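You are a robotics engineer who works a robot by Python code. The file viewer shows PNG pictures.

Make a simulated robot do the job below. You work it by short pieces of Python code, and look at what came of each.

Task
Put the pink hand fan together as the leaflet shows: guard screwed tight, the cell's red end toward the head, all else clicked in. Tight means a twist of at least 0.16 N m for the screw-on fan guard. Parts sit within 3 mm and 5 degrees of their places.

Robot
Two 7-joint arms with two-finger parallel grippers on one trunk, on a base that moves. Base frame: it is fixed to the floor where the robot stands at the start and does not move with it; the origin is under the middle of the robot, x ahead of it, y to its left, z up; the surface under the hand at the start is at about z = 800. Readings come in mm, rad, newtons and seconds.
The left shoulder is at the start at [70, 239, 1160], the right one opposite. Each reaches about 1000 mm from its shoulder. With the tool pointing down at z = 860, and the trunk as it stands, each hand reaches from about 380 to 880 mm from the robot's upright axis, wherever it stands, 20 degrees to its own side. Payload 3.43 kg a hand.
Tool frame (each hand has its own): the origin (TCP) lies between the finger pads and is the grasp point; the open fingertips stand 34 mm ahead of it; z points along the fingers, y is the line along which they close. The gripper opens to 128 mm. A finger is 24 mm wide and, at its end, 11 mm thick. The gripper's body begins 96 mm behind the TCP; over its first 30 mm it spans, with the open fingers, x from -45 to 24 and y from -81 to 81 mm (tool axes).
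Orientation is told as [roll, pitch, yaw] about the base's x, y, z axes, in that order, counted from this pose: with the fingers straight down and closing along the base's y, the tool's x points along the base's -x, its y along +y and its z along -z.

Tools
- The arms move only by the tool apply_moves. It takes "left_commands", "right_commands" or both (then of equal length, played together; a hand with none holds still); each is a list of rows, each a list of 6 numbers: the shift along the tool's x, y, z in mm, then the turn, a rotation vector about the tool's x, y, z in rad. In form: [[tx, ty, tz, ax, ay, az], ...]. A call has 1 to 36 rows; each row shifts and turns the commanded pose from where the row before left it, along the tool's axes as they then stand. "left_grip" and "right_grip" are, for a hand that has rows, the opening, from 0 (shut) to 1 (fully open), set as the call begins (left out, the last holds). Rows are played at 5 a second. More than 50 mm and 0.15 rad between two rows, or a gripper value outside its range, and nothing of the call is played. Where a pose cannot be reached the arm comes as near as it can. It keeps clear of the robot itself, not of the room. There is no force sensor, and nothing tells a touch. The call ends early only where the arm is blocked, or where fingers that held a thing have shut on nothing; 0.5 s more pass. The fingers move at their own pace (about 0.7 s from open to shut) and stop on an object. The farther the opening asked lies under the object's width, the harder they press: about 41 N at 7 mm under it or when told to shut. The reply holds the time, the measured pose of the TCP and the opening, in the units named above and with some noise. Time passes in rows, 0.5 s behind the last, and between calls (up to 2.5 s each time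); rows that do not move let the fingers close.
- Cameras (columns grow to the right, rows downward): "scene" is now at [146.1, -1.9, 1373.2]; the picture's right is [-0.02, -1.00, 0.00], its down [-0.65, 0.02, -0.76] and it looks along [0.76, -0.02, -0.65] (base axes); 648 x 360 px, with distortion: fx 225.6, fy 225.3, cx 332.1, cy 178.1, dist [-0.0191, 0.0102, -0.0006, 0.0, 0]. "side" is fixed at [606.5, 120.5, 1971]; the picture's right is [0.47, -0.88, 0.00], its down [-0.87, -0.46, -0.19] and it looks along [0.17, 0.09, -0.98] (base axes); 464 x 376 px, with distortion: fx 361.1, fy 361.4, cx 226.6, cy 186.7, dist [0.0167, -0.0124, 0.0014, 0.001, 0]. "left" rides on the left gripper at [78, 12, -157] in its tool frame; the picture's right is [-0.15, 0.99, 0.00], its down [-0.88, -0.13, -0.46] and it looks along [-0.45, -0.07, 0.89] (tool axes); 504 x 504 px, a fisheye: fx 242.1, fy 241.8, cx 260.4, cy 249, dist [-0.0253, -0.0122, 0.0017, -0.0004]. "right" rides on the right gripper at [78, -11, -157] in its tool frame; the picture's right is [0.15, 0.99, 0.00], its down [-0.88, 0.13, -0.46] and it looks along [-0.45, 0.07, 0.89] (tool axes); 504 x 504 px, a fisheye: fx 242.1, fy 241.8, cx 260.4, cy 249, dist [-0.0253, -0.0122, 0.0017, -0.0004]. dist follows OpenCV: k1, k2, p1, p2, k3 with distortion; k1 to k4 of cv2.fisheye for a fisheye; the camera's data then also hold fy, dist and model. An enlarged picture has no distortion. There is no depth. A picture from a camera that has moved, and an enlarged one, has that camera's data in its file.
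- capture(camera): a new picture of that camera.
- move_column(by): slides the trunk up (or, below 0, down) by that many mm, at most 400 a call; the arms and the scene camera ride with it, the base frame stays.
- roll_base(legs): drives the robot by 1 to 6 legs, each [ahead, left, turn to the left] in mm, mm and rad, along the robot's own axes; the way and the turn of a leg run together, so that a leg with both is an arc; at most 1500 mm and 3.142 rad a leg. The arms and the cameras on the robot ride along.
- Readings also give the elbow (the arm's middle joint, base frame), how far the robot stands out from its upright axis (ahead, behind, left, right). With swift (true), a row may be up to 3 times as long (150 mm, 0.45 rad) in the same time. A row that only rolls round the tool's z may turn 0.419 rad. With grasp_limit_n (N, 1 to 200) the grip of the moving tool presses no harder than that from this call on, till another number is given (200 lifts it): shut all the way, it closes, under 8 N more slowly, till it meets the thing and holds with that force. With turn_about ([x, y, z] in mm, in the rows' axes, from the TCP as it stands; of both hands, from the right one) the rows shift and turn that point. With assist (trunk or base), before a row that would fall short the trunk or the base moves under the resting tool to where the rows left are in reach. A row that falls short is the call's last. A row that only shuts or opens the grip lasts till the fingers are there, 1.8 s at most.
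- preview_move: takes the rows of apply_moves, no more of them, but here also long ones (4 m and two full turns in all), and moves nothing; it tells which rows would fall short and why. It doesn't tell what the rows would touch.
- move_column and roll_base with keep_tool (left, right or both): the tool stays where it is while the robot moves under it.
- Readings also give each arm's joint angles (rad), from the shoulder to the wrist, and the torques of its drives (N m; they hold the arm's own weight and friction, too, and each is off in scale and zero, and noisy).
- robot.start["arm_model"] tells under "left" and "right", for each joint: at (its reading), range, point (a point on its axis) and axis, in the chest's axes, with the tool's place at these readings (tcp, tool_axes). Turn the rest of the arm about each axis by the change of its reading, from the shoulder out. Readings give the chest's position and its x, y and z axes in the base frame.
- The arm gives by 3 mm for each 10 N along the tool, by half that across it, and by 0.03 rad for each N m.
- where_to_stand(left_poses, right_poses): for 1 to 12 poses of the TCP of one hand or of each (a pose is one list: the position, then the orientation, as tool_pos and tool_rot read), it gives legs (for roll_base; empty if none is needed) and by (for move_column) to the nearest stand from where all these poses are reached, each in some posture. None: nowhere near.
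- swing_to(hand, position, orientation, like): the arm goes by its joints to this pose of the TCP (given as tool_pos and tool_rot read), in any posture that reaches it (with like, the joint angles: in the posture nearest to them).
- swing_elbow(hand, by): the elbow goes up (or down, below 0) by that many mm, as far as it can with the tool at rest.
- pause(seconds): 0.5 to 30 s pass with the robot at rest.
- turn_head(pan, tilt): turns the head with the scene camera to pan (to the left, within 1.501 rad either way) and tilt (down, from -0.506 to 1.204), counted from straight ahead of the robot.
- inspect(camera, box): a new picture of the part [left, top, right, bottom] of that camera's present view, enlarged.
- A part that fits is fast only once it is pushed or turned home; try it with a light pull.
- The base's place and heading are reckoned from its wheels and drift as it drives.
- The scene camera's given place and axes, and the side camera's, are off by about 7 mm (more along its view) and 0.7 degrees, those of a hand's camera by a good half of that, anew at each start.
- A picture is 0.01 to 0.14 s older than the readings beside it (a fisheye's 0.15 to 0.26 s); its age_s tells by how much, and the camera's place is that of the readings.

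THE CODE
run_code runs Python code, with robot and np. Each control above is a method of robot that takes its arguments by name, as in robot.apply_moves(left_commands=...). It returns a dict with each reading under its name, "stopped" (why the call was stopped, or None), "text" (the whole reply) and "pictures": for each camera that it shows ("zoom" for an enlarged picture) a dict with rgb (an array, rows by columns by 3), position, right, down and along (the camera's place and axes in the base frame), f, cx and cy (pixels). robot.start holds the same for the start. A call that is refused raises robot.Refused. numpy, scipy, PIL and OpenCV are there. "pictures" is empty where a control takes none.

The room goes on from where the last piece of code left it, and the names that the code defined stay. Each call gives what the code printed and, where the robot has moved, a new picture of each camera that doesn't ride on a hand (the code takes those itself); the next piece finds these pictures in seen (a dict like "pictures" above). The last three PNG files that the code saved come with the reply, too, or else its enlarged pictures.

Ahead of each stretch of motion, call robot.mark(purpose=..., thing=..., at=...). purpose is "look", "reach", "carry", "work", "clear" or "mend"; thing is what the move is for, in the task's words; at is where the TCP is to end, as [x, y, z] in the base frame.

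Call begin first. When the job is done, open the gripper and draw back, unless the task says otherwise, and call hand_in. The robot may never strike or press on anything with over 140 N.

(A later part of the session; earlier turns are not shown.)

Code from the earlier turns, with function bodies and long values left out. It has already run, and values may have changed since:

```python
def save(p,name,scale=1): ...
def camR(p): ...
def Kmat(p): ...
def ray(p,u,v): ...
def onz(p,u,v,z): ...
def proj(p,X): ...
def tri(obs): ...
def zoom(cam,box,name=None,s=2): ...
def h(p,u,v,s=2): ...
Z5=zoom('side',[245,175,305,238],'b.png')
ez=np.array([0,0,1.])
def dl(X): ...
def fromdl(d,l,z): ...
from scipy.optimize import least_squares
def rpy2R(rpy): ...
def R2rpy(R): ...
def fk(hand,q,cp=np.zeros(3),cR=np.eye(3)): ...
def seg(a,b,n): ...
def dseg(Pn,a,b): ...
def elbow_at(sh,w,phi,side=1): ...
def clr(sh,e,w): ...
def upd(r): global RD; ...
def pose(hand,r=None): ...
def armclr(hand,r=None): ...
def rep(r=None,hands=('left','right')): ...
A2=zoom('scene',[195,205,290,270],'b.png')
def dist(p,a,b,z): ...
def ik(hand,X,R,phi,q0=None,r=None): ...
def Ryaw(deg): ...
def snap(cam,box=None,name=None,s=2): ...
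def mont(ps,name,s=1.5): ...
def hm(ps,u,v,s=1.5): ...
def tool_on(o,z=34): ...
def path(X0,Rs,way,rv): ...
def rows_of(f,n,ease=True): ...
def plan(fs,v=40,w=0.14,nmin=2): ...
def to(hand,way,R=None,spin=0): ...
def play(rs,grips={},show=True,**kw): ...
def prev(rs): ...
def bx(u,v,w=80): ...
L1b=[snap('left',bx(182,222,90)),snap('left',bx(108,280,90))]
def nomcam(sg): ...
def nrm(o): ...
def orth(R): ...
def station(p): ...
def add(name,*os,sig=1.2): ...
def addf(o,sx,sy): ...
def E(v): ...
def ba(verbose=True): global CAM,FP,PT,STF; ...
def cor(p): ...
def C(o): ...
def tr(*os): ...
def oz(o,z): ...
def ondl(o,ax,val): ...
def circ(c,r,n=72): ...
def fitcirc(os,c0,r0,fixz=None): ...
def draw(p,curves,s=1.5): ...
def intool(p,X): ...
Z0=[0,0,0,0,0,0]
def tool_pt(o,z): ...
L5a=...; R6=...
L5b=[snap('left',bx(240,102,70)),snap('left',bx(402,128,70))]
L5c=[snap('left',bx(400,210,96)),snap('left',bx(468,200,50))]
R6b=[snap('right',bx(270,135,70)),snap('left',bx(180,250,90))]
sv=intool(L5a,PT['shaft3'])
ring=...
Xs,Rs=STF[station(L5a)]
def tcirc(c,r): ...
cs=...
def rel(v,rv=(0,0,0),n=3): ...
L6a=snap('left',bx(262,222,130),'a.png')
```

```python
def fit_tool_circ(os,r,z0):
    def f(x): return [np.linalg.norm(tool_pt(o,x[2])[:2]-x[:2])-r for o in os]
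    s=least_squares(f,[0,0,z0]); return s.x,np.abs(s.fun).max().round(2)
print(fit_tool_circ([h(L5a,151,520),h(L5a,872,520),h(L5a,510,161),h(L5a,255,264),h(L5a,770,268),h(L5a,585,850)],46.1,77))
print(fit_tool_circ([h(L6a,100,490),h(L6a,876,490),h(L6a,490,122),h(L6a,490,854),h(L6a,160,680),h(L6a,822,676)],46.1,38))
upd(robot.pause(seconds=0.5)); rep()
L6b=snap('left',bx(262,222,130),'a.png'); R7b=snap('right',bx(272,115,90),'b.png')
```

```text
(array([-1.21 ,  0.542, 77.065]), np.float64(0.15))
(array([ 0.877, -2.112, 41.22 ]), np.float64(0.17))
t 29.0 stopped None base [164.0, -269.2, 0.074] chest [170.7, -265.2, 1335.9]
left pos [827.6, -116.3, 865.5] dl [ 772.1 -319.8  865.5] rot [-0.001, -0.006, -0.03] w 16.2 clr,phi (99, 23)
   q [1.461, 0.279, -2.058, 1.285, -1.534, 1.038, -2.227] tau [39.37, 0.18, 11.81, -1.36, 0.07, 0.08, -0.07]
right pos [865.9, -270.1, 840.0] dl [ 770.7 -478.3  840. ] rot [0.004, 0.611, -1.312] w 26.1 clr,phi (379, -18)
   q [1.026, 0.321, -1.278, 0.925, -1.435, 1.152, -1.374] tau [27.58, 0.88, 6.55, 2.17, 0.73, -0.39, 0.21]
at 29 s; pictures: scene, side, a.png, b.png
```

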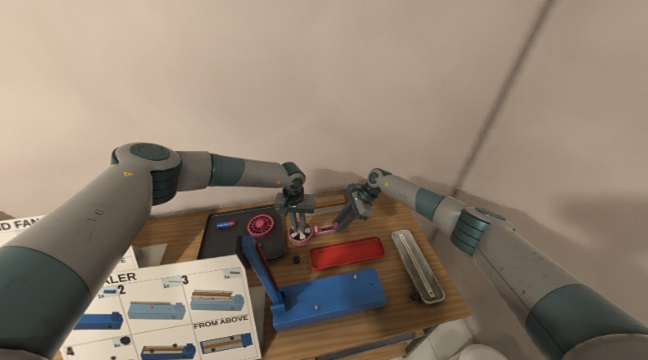

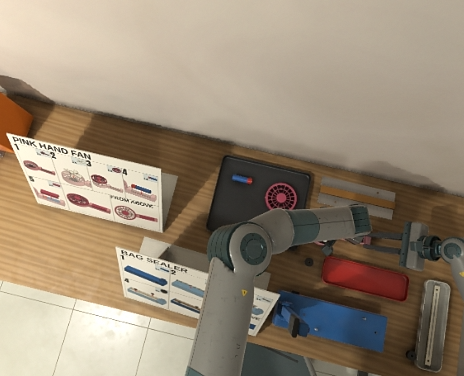

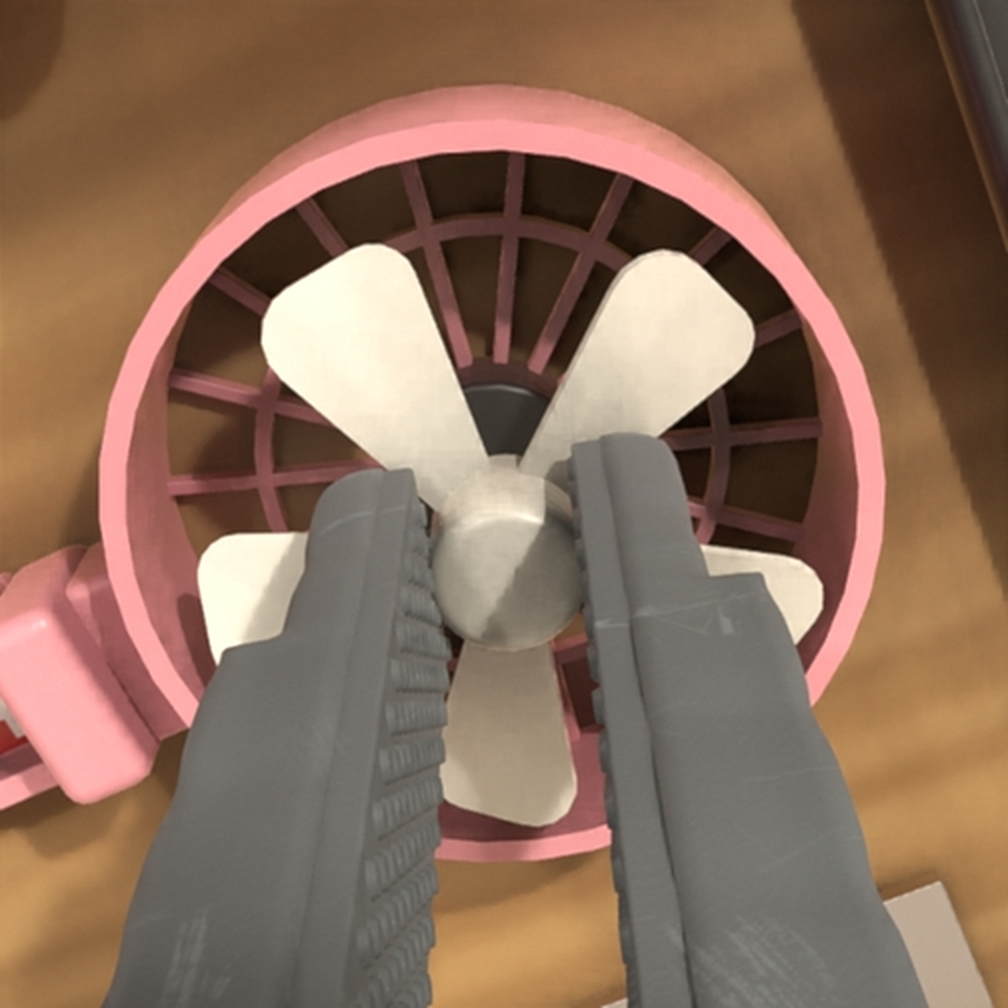

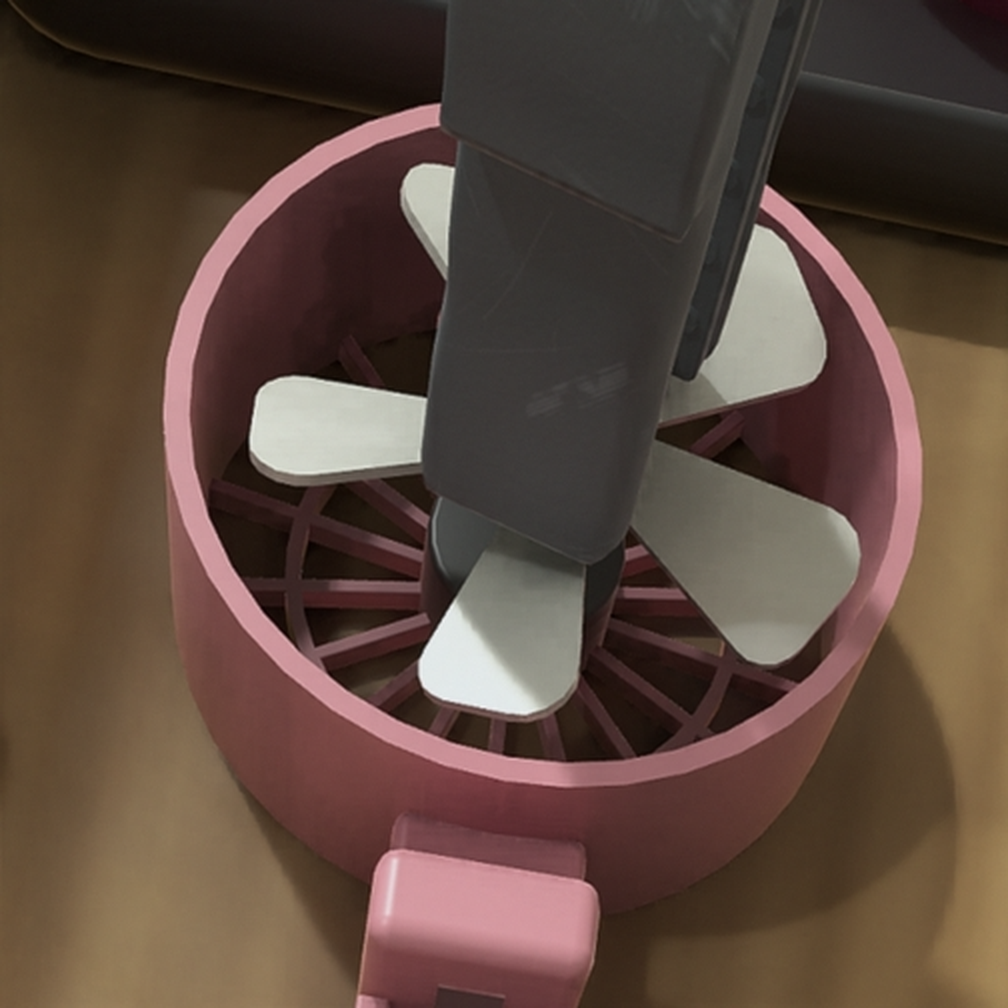

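```python
from scipy.ndimage import map_coordinates, gaussian_filter
def tproj(p,X):
    c,Rc=CAM[p['cam']]; x=(np.atleast_2d(X)-c)@Rc; return np.stack([p['cx']+p['f']*x[:,0]/x[:,2],p['cy']+p['f']*x[:,1]/x[:,2]],1)
def pinkness(p):
    a=p['rgb'].astype(float); return gaussian_filter((a[...,0]+a[...,2]-2*a[...,1])/(a.sum(2)+30),0.7)
def autocirc(p,c0,r,win=2.5,thr=0.03,it=2):
    g=pinkness(p); c=np.array(c0,float)
    for _ in range(it):
        os=[]
        for a in np.linspace(0,2*np.pi,180,endpoint=False):
            rr=np.linspace(r-win,r+win,61); uv=tproj(p,c+rr[:,None]*np.array([np.cos(a),np.sin(a),0]))
            if uv.min()<2 or uv.max()>501: continue
            v=map_coordinates(g,[uv[:,1],uv[:,0]],order=1); hi=np.median(v[8:22]);lo=np.median(v[-15:])
            if hi-lo<thr*2: continue
            m=(hi+lo)/2; i=np.where(v>m)[0][-1]
            if i>=59: continue
            t=(v[i]-m)/(v[i]-v[i+1]); os.append((p,*(uv[i]*(1-t)+uv[i+1]*t)))
        s=least_squares(lambda x:[np.linalg.norm(tool_pt(o,x[2])[:2]-x[:2])-r for o in os],c,loss='cauchy',f_scale=.15); c=s.x
    print('circle in tool',c.round(2),'n',len(os),'med',np.median(np.abs(s.fun)).round(2)); return c
print(fit_tool_circ([h(L6b,98,490),h(L6b,886,490),h(L6b,492,119),h(L6b,492,862),h(L6b,160,686),h(L6b,830,686)],46.1,38))
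autocirc(L5a,[-1.2,.5,77],46.1); c=autocirc(L6b,[1,-1.5,38],46.1)
```

```text
(array([ 1.529, -1.45 , 37.98 ]), np.float64(0.23))
circle in tool [-0.93  0.54 76.45] n 81 med 0.1
circle in tool [ 1.81 -1.64 37.54] n 95 med 0.08
at 29 s; pictures: none, as the robot has not moved
```

```python
play({'left':rel([1.35,-1.35,1.5],n=2)+[Z0]})
L7=snap('left',bx(262,222,130)); c=autocirc(L7,[0,0,36],46.1)
```

```text
t 29.7 stopped None base [164.0, -269.2, 0.074] chest [170.8, -265.3, 1335.9]
left pos [824.8, -116.9, 863.3] dl [ 769.3 -319.7  863.3] rot [-0.001, -0.006, -0.03] w 16.2 clr,phi (98, 23)
   q [1.457, 0.278, -2.058, 1.285, -1.536, 1.037, -2.222] tau [38.98, -0.89, 11.54, -1.43, -0.01, -0.04, -0.06]
circle in tool [ 1.05 -0.55 36.81] n 94 med 0.09
at 30 s; pictures: scene, side, 121_zoom.png
```

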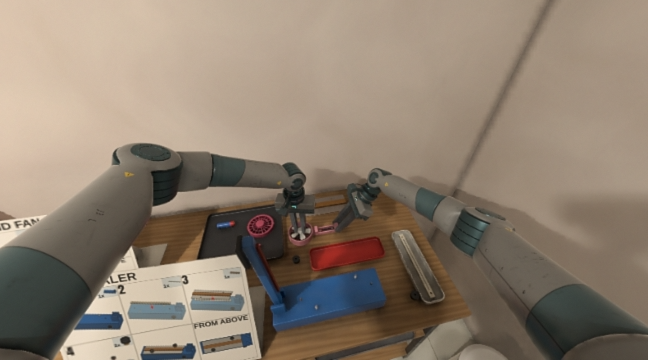

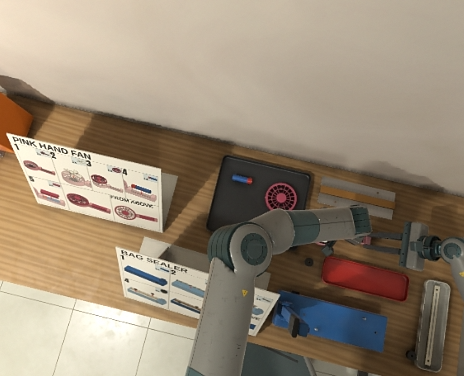

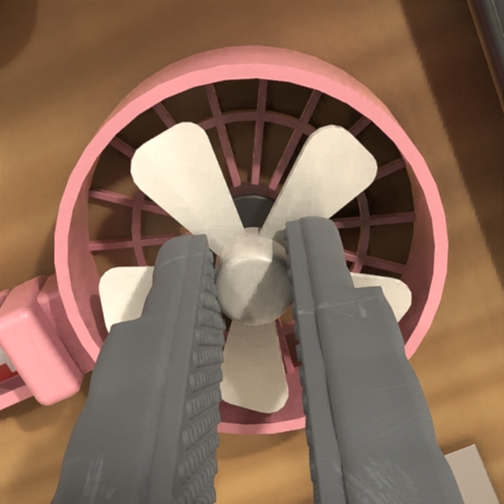

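```python
robot.mark(purpose='work',thing='press the fan rotor onto its shaft',at=fromdl(769.8,-320.2,853).round().tolist())
play({'left':[[0.45,-0.35,0.8,0,0,0]]+rel([0,0,7],n=4)+[Z0]})
L8=snap('left',bx(262,222,130)); c=autocirc(L8,[0,0,30],46.1); R8=snap('right',bx(272,115,90)); mont([L8,R8],'a.png')
```

```text
t 31.0 stopped None base [164.0, -269.2, 0.074] chest [170.7, -265.3, 1335.9]
left pos [825.3, -117.9, 856.5] dl [ 769.5 -320.8  856.5] rot [-0.001, -0.006, -0.03] w 16.2 clr,phi (95, 23)
   q [1.445, 0.274, -2.059, 1.274, -1.541, 1.03, -2.224] tau [38.92, -1.08, 11.27, -1.3, -0.02, 0.05, -0.04]
circle in tool [-0.18  0.27 29.32] n 94 med 0.1
at 31 s; pictures: scene, side, a.png
```

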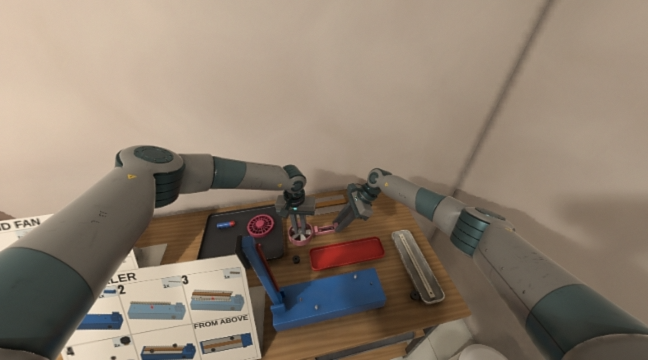

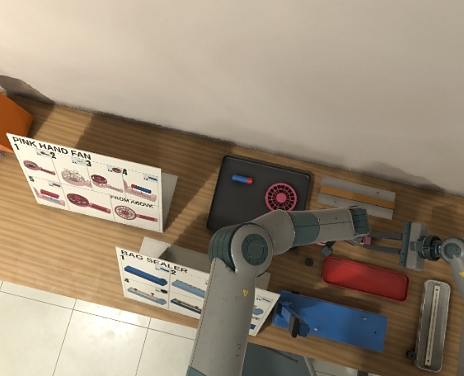

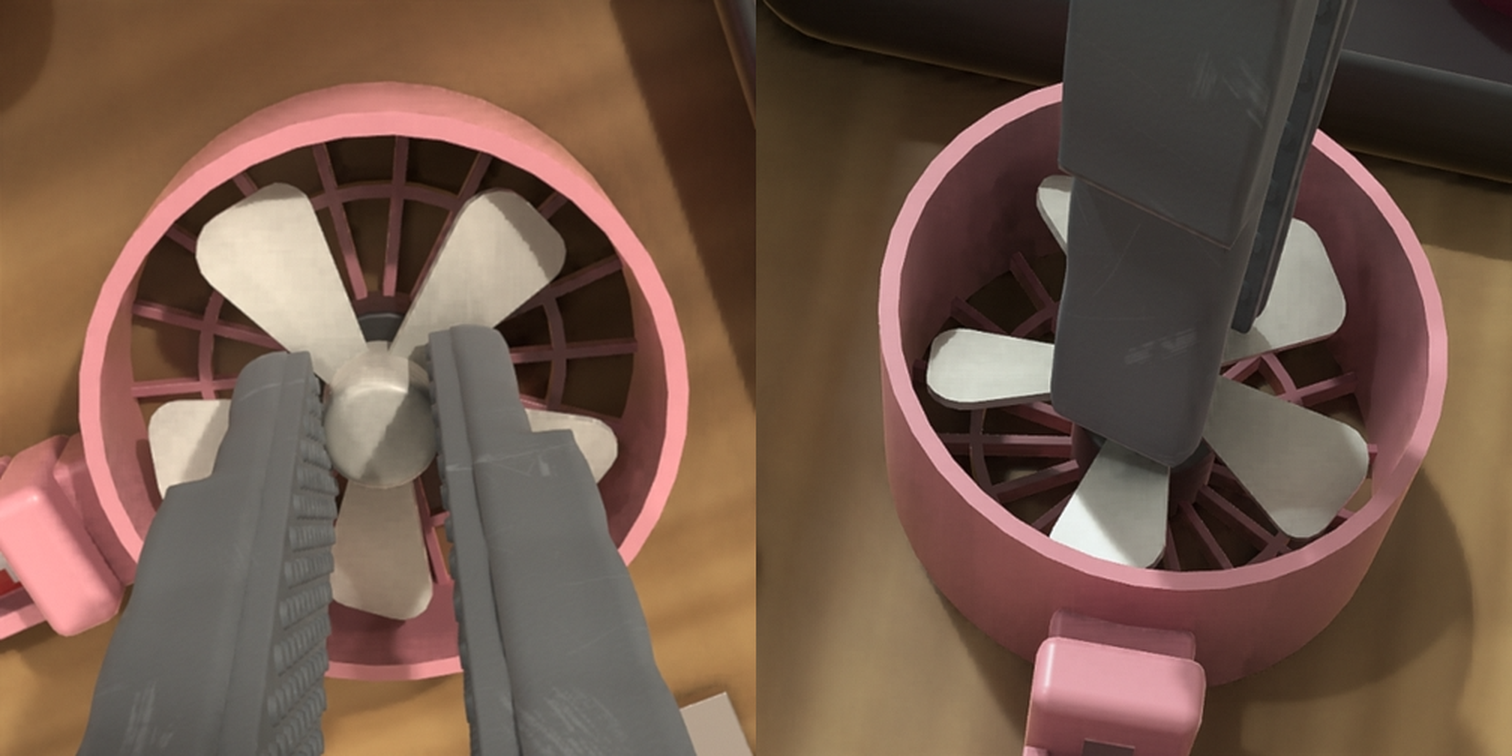

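```python
def jac(hand,r=None):
    r=r or RD
    t,R,p,a=fk(hand,r[hand+'_joint angles'],np.array(r['chest position']),np.array(r['chest axes']).T)
    return np.array([np.r_[np.cross(a[i],t+34*R[:,2]-p[i]),a[i]] for i in range(7)])
def force(hand,base):
    d=np.array(RD[hand+'_joint torques'])-base; w=1/np.array([.8,.8,.5,.5,.1,.1,.1]); J=jac(hand)[:,:3]
    return dl(-np.linalg.lstsq(J*w[:,None],d*w,rcond=None)[0]).round(1)
tb=np.array(RD['left_joint torques'])
play({'left':rel([0,0,10],n=5)+[Z0]}); print('F',force('left',tb))
L9=snap('left',bx(262,222,130)); c=autocirc(L9,[0,0,26],46.1); R9=snap('right',bx(272,115,90)); mont([L9,R9],'a.png')
```

```text
t 32.3 stopped None base [164.0, -269.1, 0.074] chest [167.6, -265.0, 1335.0]
left pos [823.5, -117.1, 855.5] dl [ 768.  -319.6  855.5] rot [0.0, -0.002, -0.031] w 16.2 clr,phi (93, 23)
   q [1.438, 0.269, -2.058, 1.258, -1.539, 1.031, -2.234] tau [25.74, -2.12, 6.9, -2.34, -0.32, -0.98, -0.03]
F [-0.  0.  0.]
circle in tool [-0.19 -0.07 27.42] n 93 med 0.09
at 32 s; pictures: scene, side, a.png
```

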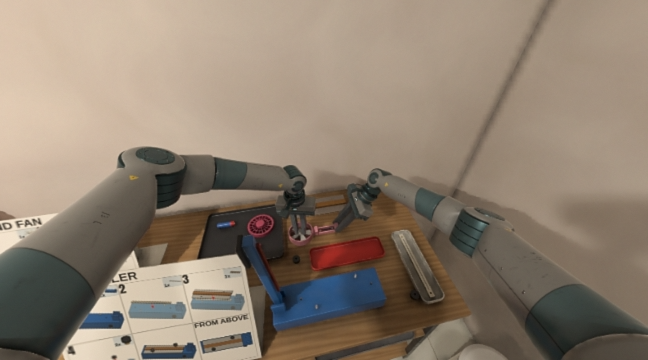

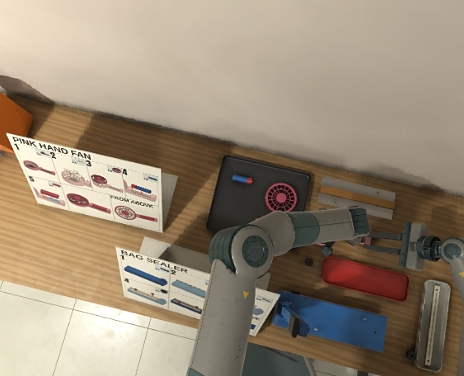

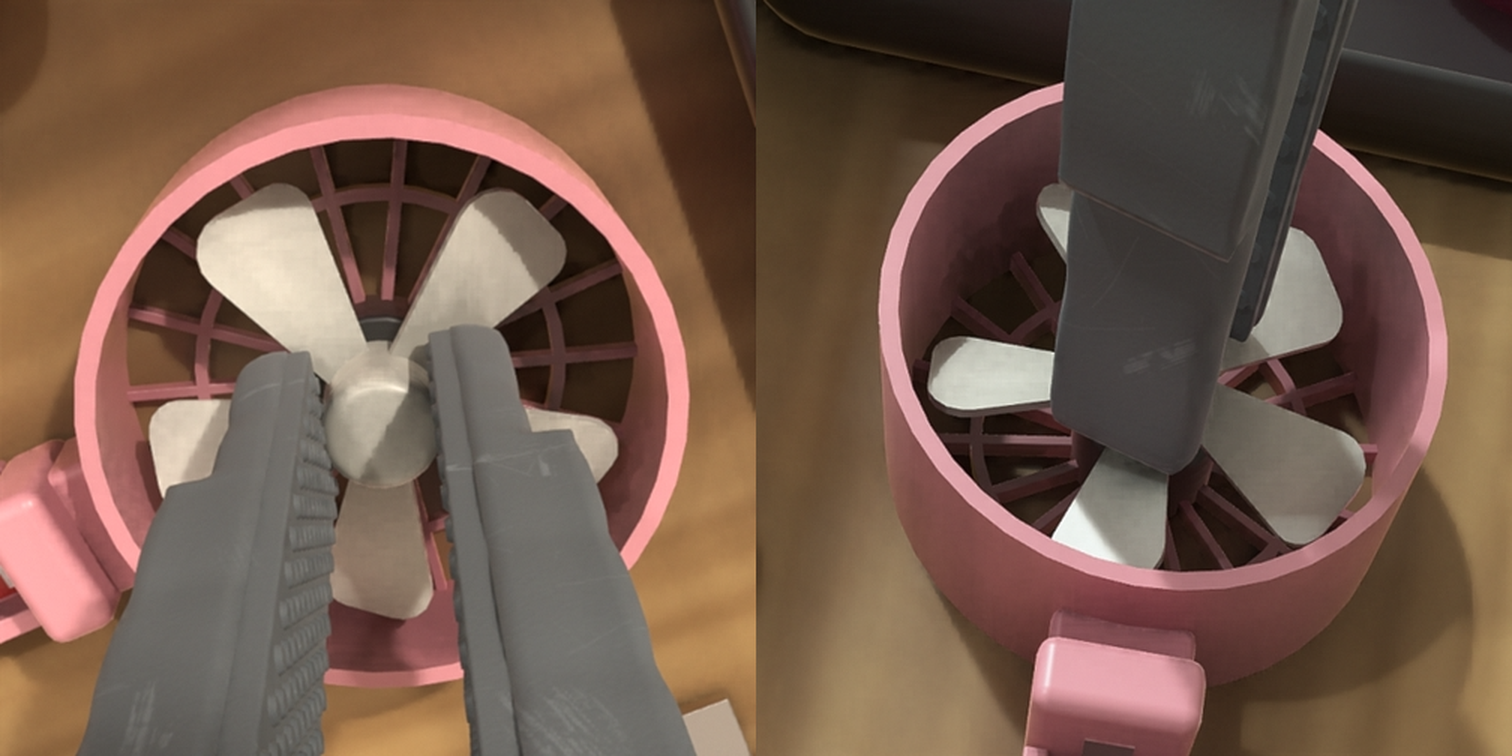

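```python
def force(hand,base):
    d=np.array(RD[hand+'_joint torques'])-base; w=1/np.array([.8,.8,.5,.5,.1,.1,.1]); J=jac(hand)[:,:3]/1000
    return dl(-np.linalg.lstsq(J*w[:,None],d*w,rcond=None)[0]).round(1)
print('F',force('left',tb))
play({'left':rel([-0.4,0,5],n=3)+[Z0]}); print('F',force('left',tb))
L10=snap('left',bx(262,222,130)); c=autocirc(L10,[0,0,26],46.1); R10=snap('right',bx(272,115,90)); mont([L10,R10],'a.png')
```

```text
F [-2.9  3.2 23. ]
t 33.2 stopped None base [164.0, -269.1, 0.074] chest [167.1, -265.6, 1334.3]
left pos [823.5, -117.1, 855.5] dl [ 768.  -319.6  855.5] rot [0.0, -0.002, -0.031] w 16.2 clr,phi (91, 22)
   q [1.436, 0.267, -2.056, 1.251, -1.538, 1.035, -2.241] tau [18.36, -2.89, 4.27, -3.08, -0.55, -1.63, 0.04]
F [-5.   5.  36.4]
circle in tool [-0.2  -0.07 27.43] n 92 med 0.08
at 33 s; pictures: scene, side, a.png
```

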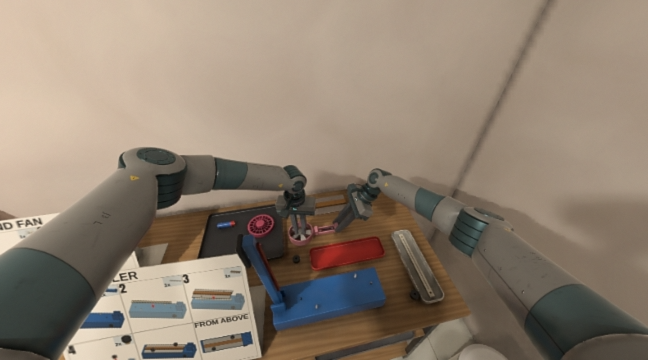

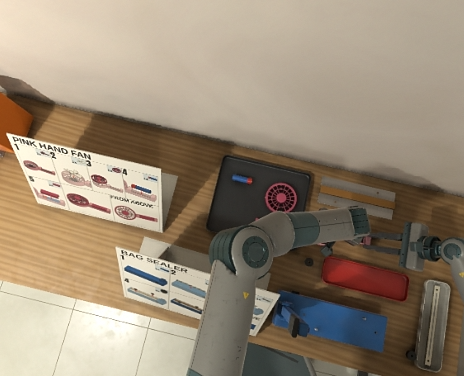

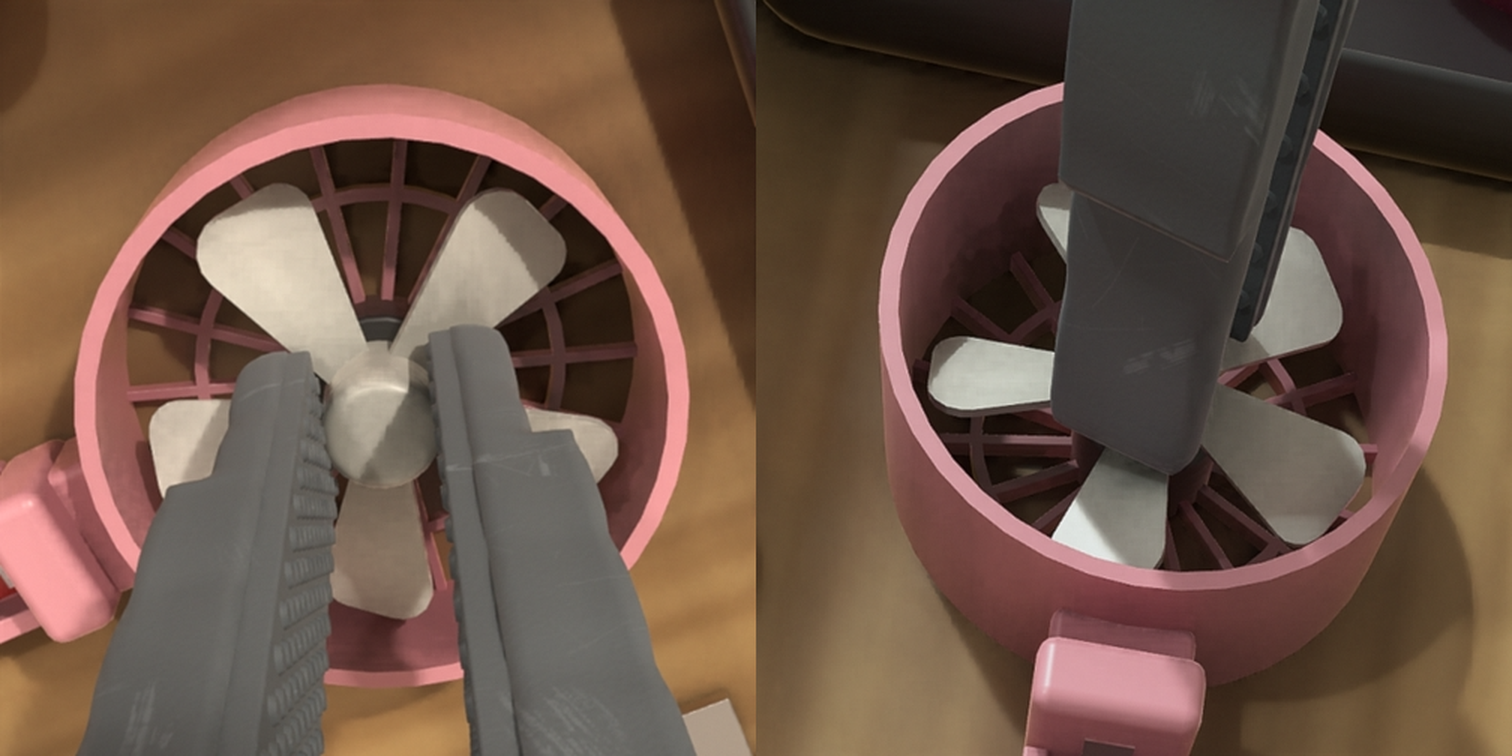

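```python
robot.mark(purpose='work',thing='light pull on the fan rotor',at=fromdl(769.8,-320.2,859).round().tolist())
play({'left':rel([0.4,0,-17],n=4)+[Z0]}); print('F',force('left',tb))
L11=snap('left',bx(262,222,130)); c=autocirc(L11,[0,0,29],46.1,it=3); R11=snap('right',bx(272,115,90)); mont([L11,R11],'a.png')
```

```text
t 34.6 stopped None base [164.1, -269.2, 0.074] chest [170.3, -264.8, 1333.0]
left pos [825.4, -118.3, 857.6] dl [ 769.5 -321.2  857.6] rot [0.002, 0.001, -0.03] w 16.2 clr,phi (93, 23)
   q [1.447, 0.272, -2.058, 1.274, -1.545, 1.038, -2.22] tau [39.84, -1.98, 12.91, -1.06, 0.25, -0.02, -0.12]
F [ 1.   0.8 -3.3]
circle in tool [-0.21 -0.17 27.45] n 93 med 0.09
at 35 s; pictures: scene, side, a.png
```

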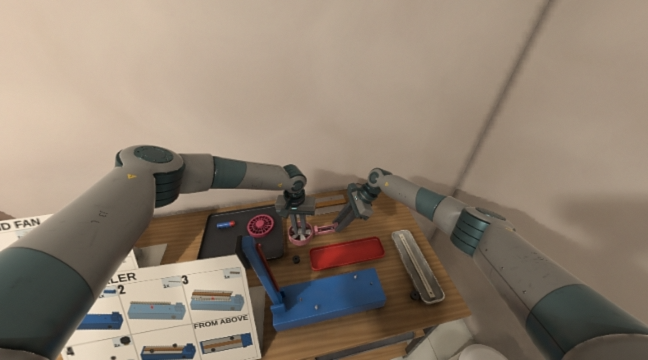

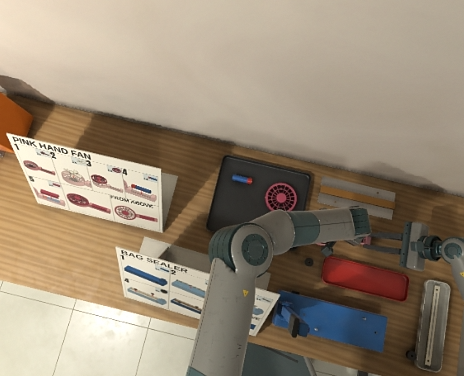

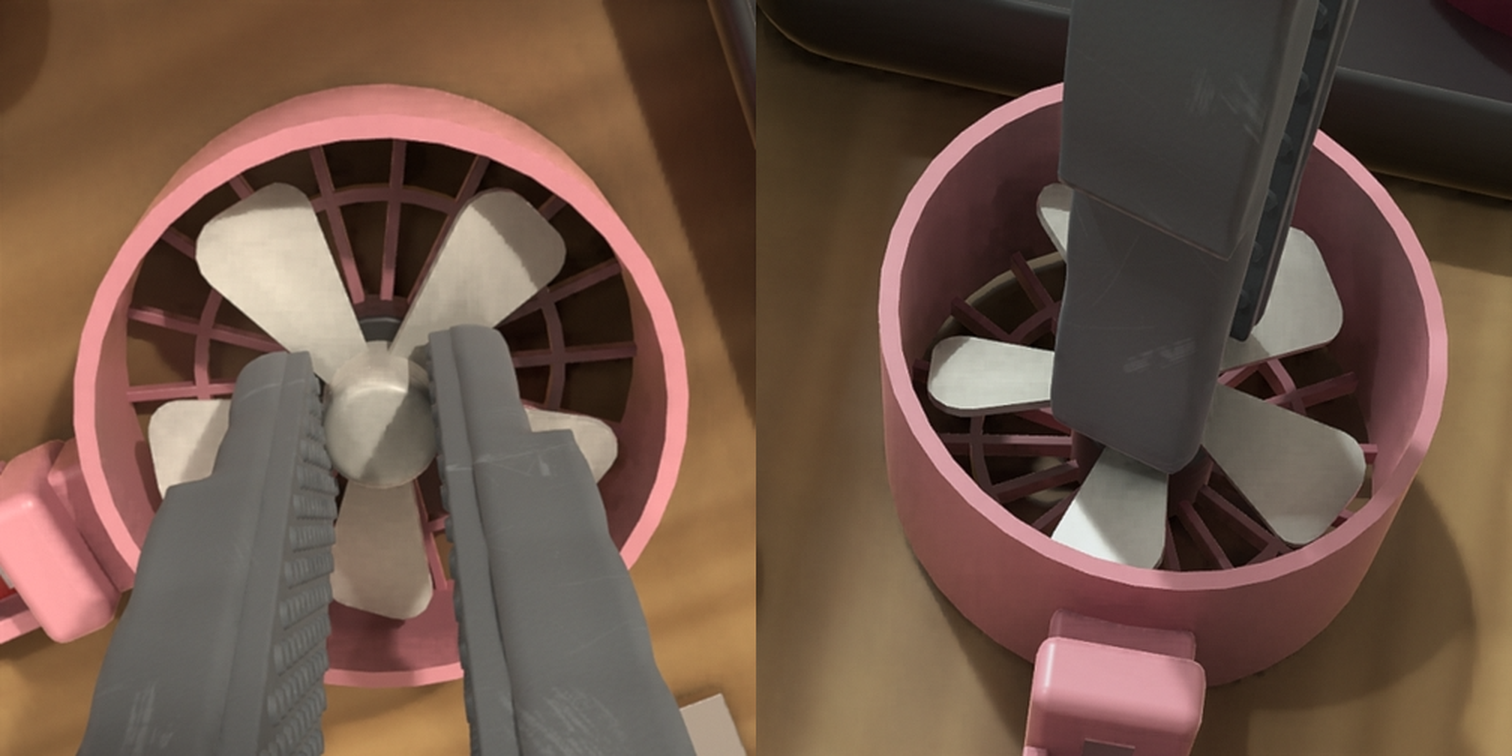

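```python
g=fitcirc([hm(L5c,92,480),hm(L5c,564,350),hm(L5c,250,633),hm(L5c,400,195),hm(L5c,190,293),hm(L5c,460,545),h(R6,917,345),h(R6,740,184),h(R6,780,460),h(Z5,724,279),h(Z5,538,95),h(A2,885,105),h(A2,709,243),hm(L1b,490,541),hm(L1b,317,690)],PT['knob']-10*ez,49)
print('guard bottom',ondl(h(R6,760,508),1,dl(g[:3])[1]-g[3]),'cover foot',tr(h(R6,392,295),hm(L5b,846,434)))
robot.mark(purpose='clear',thing='fan rotor',at=fromdl(769.8,-320.2,885).round().tolist())
play({'left':[[0,0,3,0,0,0],[0,0,-4,0,0,0],[0,0,-12,0,0,0],[0,0,-14,0,0,0]]},{'left':28})
L12=snap('left',bx(262,215,130)); R12=snap('right',bx(272,115,90)); mont([L12,R12],'a.png')
robot.mark(purpose='reach',thing='fan guard',at=fromdl(839,-167,854).round().tolist())
rs=plan({'left':to('left',[fromdl(785,-285,912),fromdl(830,-188,912),fromdl(839,-167.2,890)],Ryaw(120),spin=136)},w=0.148)
rs['left']+=[Z0]
if prev(rs):
    play(rs,{'left':50})
    L13=snap('left',bx(262,215,140),'b.png'); R13=snap('right',bx(272,115,90),'c.png')
```

```text
circle [ 839.37 -167.64  819.4 ] r 49.94 res 1.38
guard bottom [ 849.1 -217.6  806.3] cover foot (array([ 724.8, -165.4,  803.5]), [0.38, 0.38])
t 36.0 stopped None base [164.0, -269.1, 0.074] chest [170.3, -264.7, 1333.5]
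left pos [824.0, -117.5, 885.0] dl [ 768.3 -320.1  885. ] rot [0.002, 0.001, -0.03] w 28.4 clr,phi (107, 23)
   q [1.496, 0.284, -2.063, 1.321, -1.518, 1.058, -2.206] tau [40.67, -0.67, 11.83, -1.67, 0.07, 0.07, -0.04]
every row is in reach
t 41.2 stopped None base [164.0, -269.2, 0.074] chest [169.2, -263.6, 1336.0]
left pos [855.0, 48.5, 890.6] dl [ 839.9 -167.1  890.6] rot [-0.002, 0.008, 2.35] w 50.3 clr,phi (156, 29)
   q [1.534, 0.489, -2.14, 1.211, -1.379, 1.004, -0.19] tau [40.56, -1.1, 11.28, -2.62, 0.03, 0.1, -0.02]
at 41 s; pictures: scene, side, a.png, b.png, c.png
```

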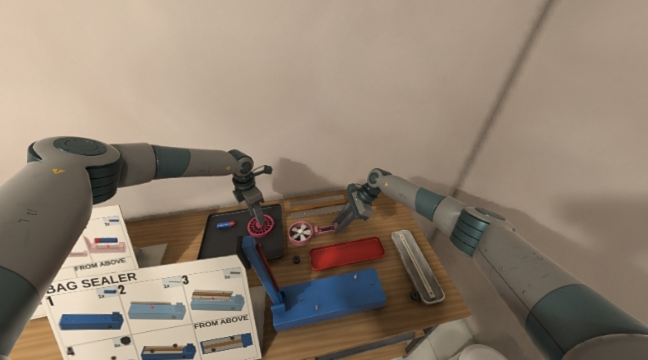

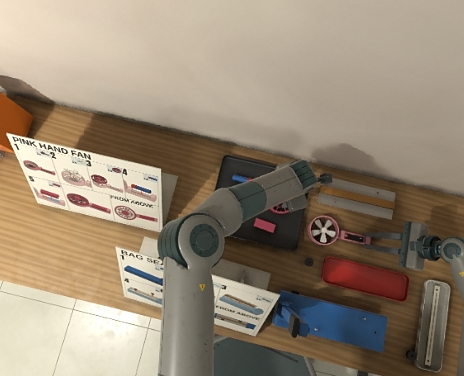

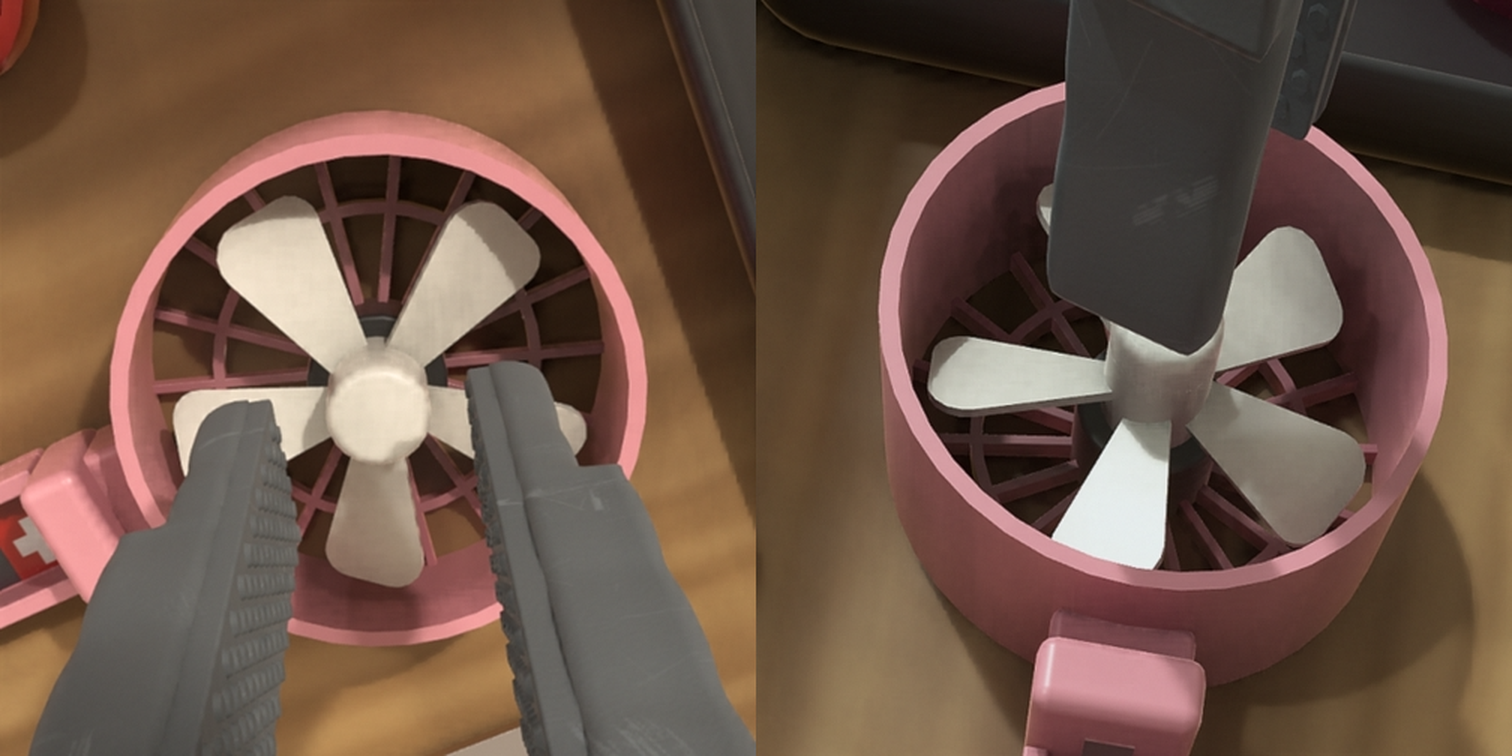

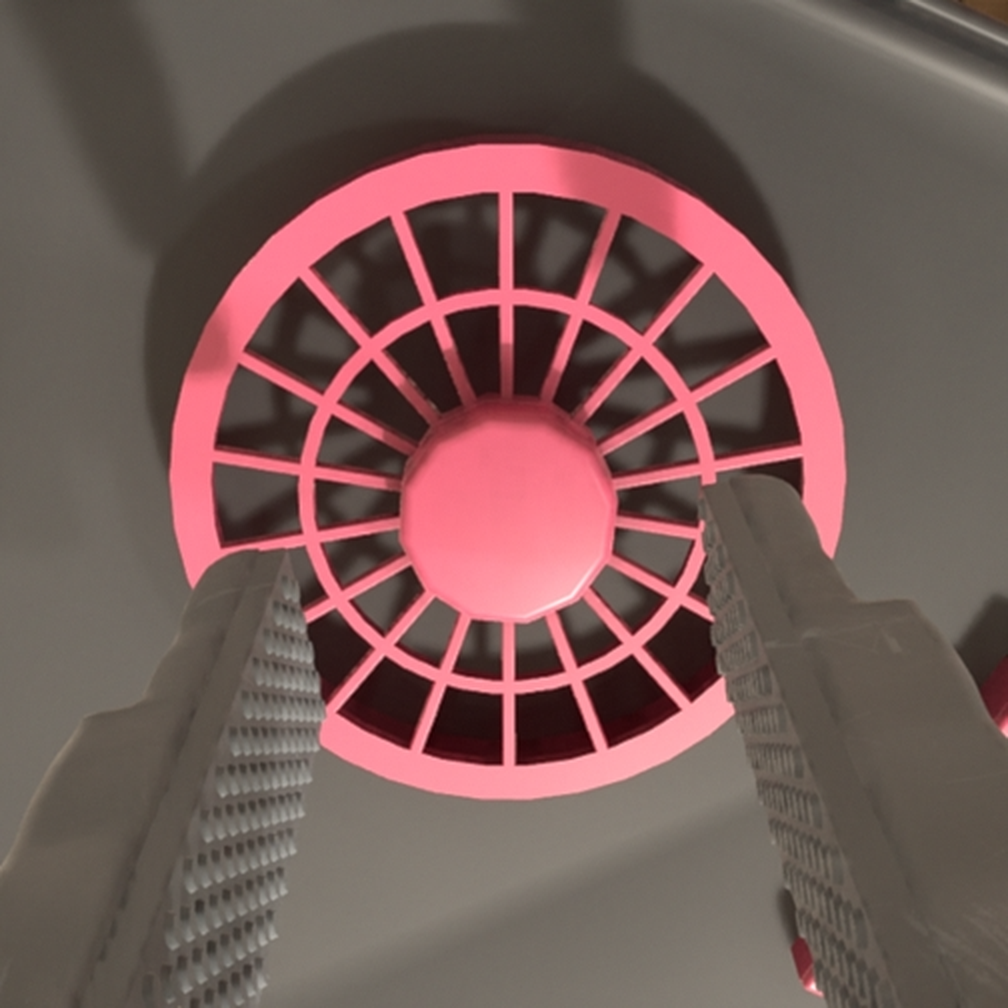

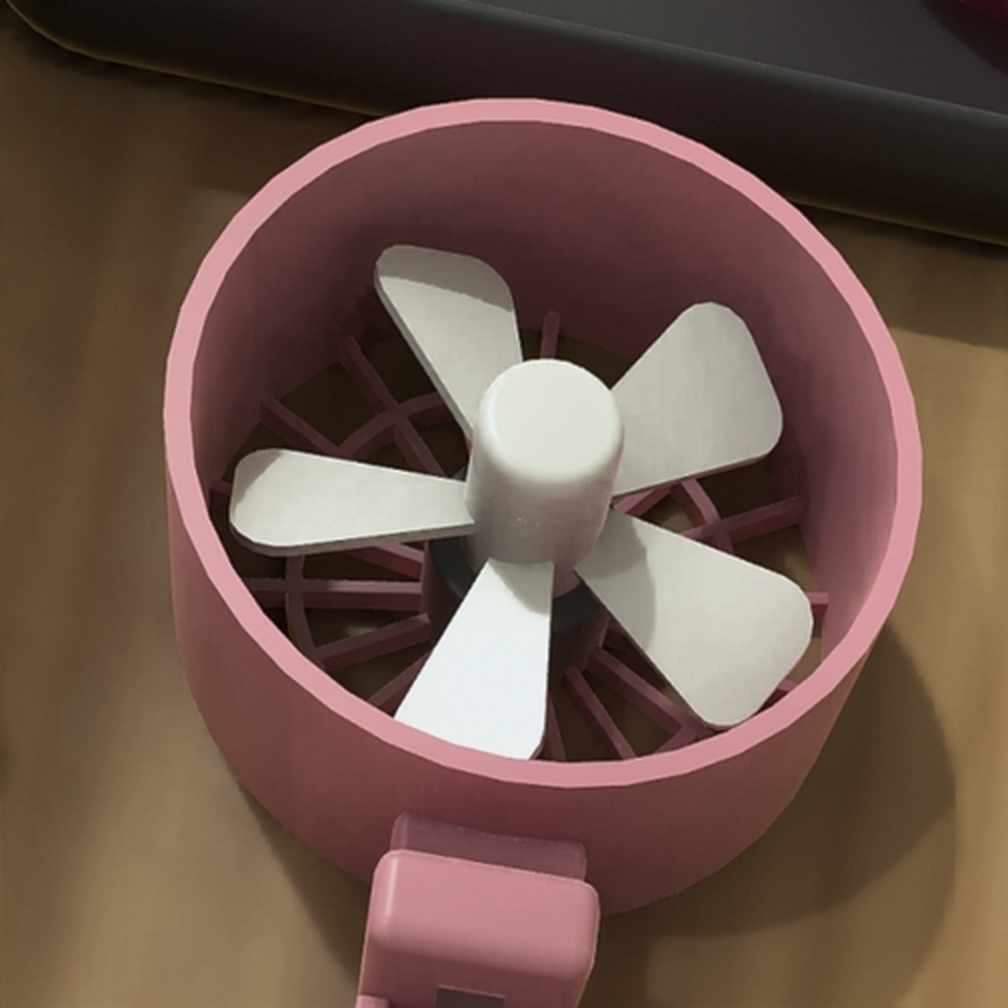

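```python
L13b=snap('left',bx(262,217,60),'a.png'); L13f=snap('left',None,'b.png')
add('knob',h(L13,508,517),sig=2); addf(h(L13,291,548),1,-1); addf(h(L13,700,485),1,1); addf(h(L5a,405,566),1,-1); addf(h(L5a,578,539),1,1)
ba(False)
print(dl(PT['knob']),intool(L13,PT['knob']))
gos=[h(L13,169,470),h(L13,846,470),h(L13,508,143),h(L13,508,800),h(L13,270,236),h(L13,750,238)]
for r in (49.5,50,50.5): print(r,fit_tool_circ(gos,r,71))
print(intool(L13,g[:3]))
kc=tool_pt(h(L13,508,517),63)
for uv in [(518,623),(572,598),(607,555),(616,500),(464,612),(421,575),(400,521)]:
    v=tool_pt(h(L13,*uv),63)-kc; print(np.degrees(np.arctan2(v[1],v[0]))%30,np.linalg.norm(v))
```

```text
rms 0.29 0.7 pad [11.772  0.856 33.952]
left [  73.247    9.557 -153.193] +- [0.645 0.421 0.66 ] rot [ 0.    -0.004  0.007] +- [0.003 0.002 0.001]
right [  80.965  -12.475 -153.95 ] +- [0.461 0.46  0.643] rot [ 0.004  0.002 -0.01 ] +- [0.002 0.002 0.001]
[ 839.198 -167.8    828.298] [ 1.354  0.571 62.617]
49.5 (array([ 2.06 ,  0.647, 68.569]), np.float64(0.16))
50 (array([ 1.341,  0.557, 70.809]), np.float64(0.16))
50.5 (array([ 0.622,  0.467, 73.049]), np.float64(0.16))
[ 1.232  0.364 71.517]
3.452789037452277 16.444204384775503
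1.5424657864970754 15.612651249780267
0.6454735145956931 15.501004274387213
29.567106454733192 15.611545586313182
2.637243289468728 15.974305322340172
4.020895535634182 15.437745930118467
6.676536624745552 15.524740506388229
at 41 s; pictures: a.png, b.png
```

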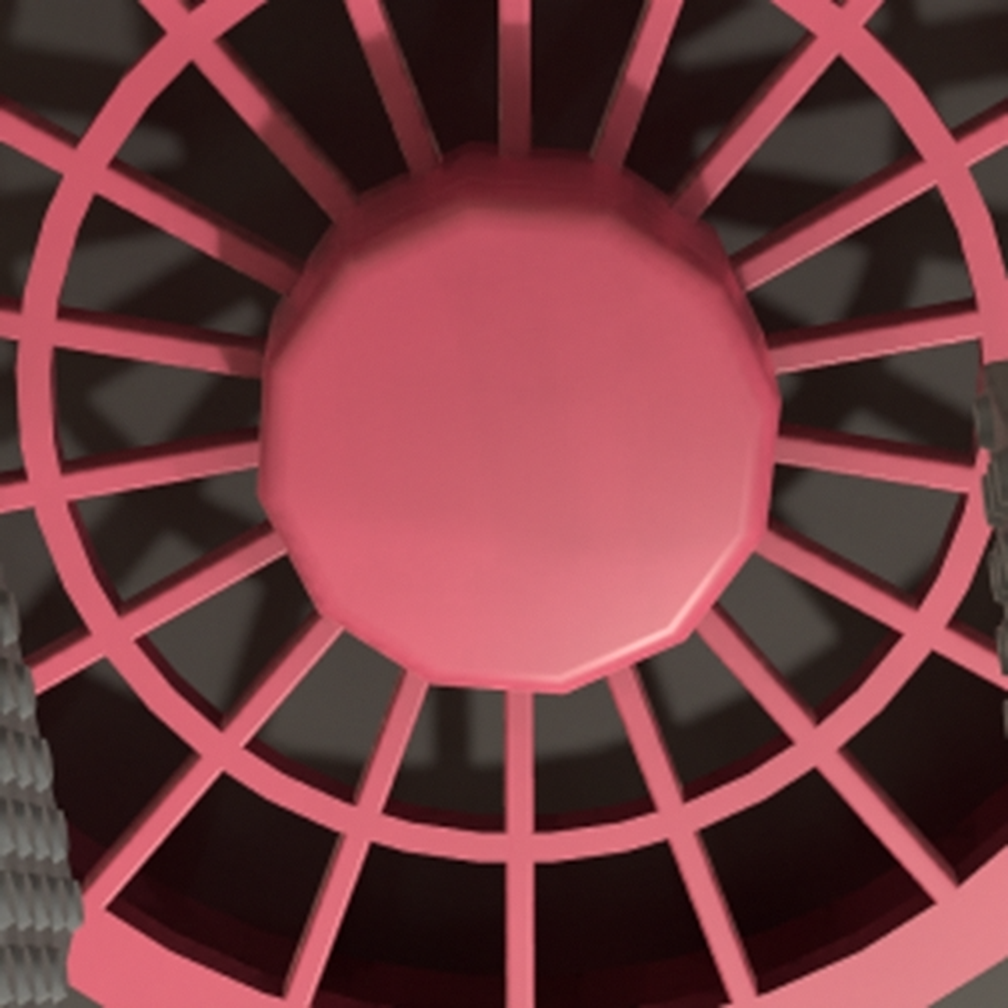

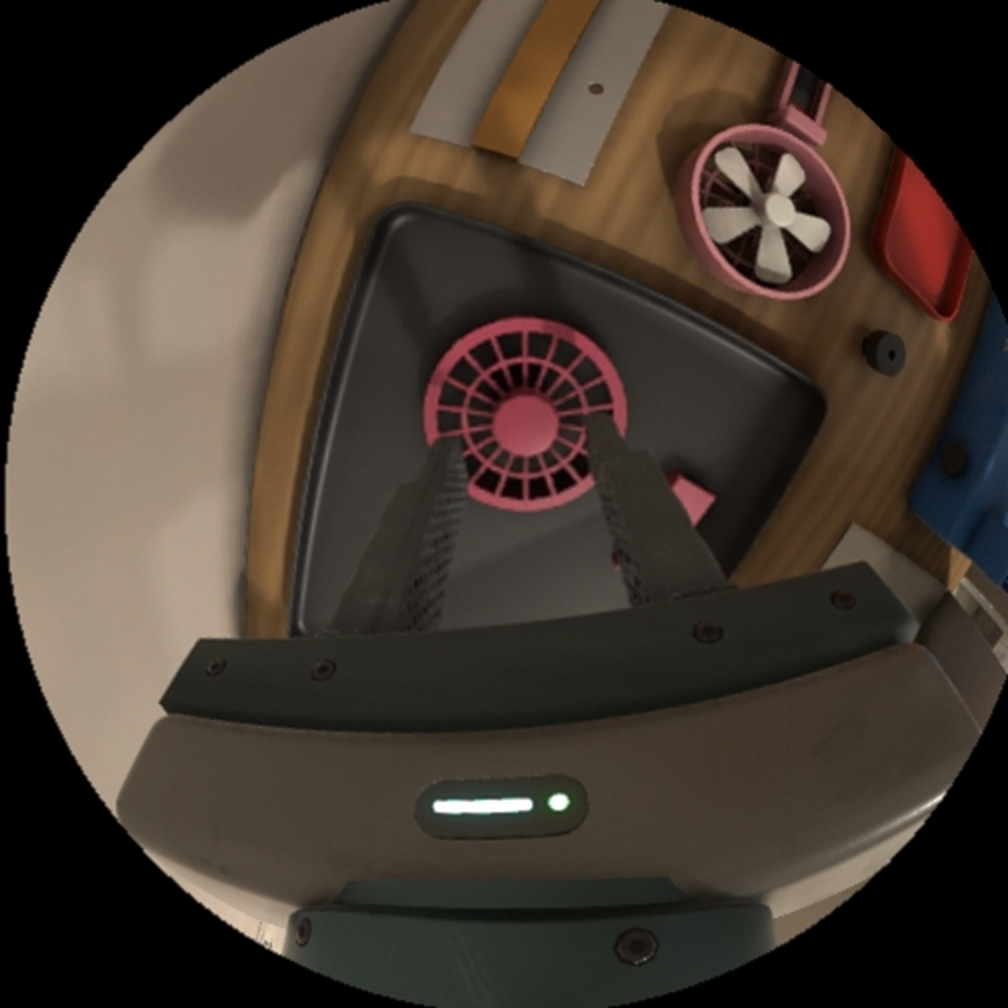

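```python
L13c=[snap('left',bx(292,68,76)),snap('left',bx(384,105,96))]
L13d=[snap('left',bx(443,176,50)),snap('left',bx(215,66,60))]
mont(L13c,'a.png');mont(L13d,'b.png')
vs=np.array([tool_pt(h(L13b,*uv),64) for uv in [(568,693),(686,641),(766,540),(780,400),(428,683),(316,608),(259,496),(268,358)]])
kc=np.array([1.3,.5,64]); print([(round(np.degrees(np.arctan2(v[1],v[0]))+15)%30-15,round(np.linalg.norm(v),1)) for v in vs-kc])
```

```text
[(-3, np.float64(16.6)), (-1, np.float64(16.6)), (1, np.float64(16.5)), (-1, np.float64(16.0)), (-2, np.float64(16.5)), (-2, np.float64(16.2)), (-3, np.float64(15.9)), (-2, np.float64(15.7))]
at 41 s; pictures: a.png, b.png
```

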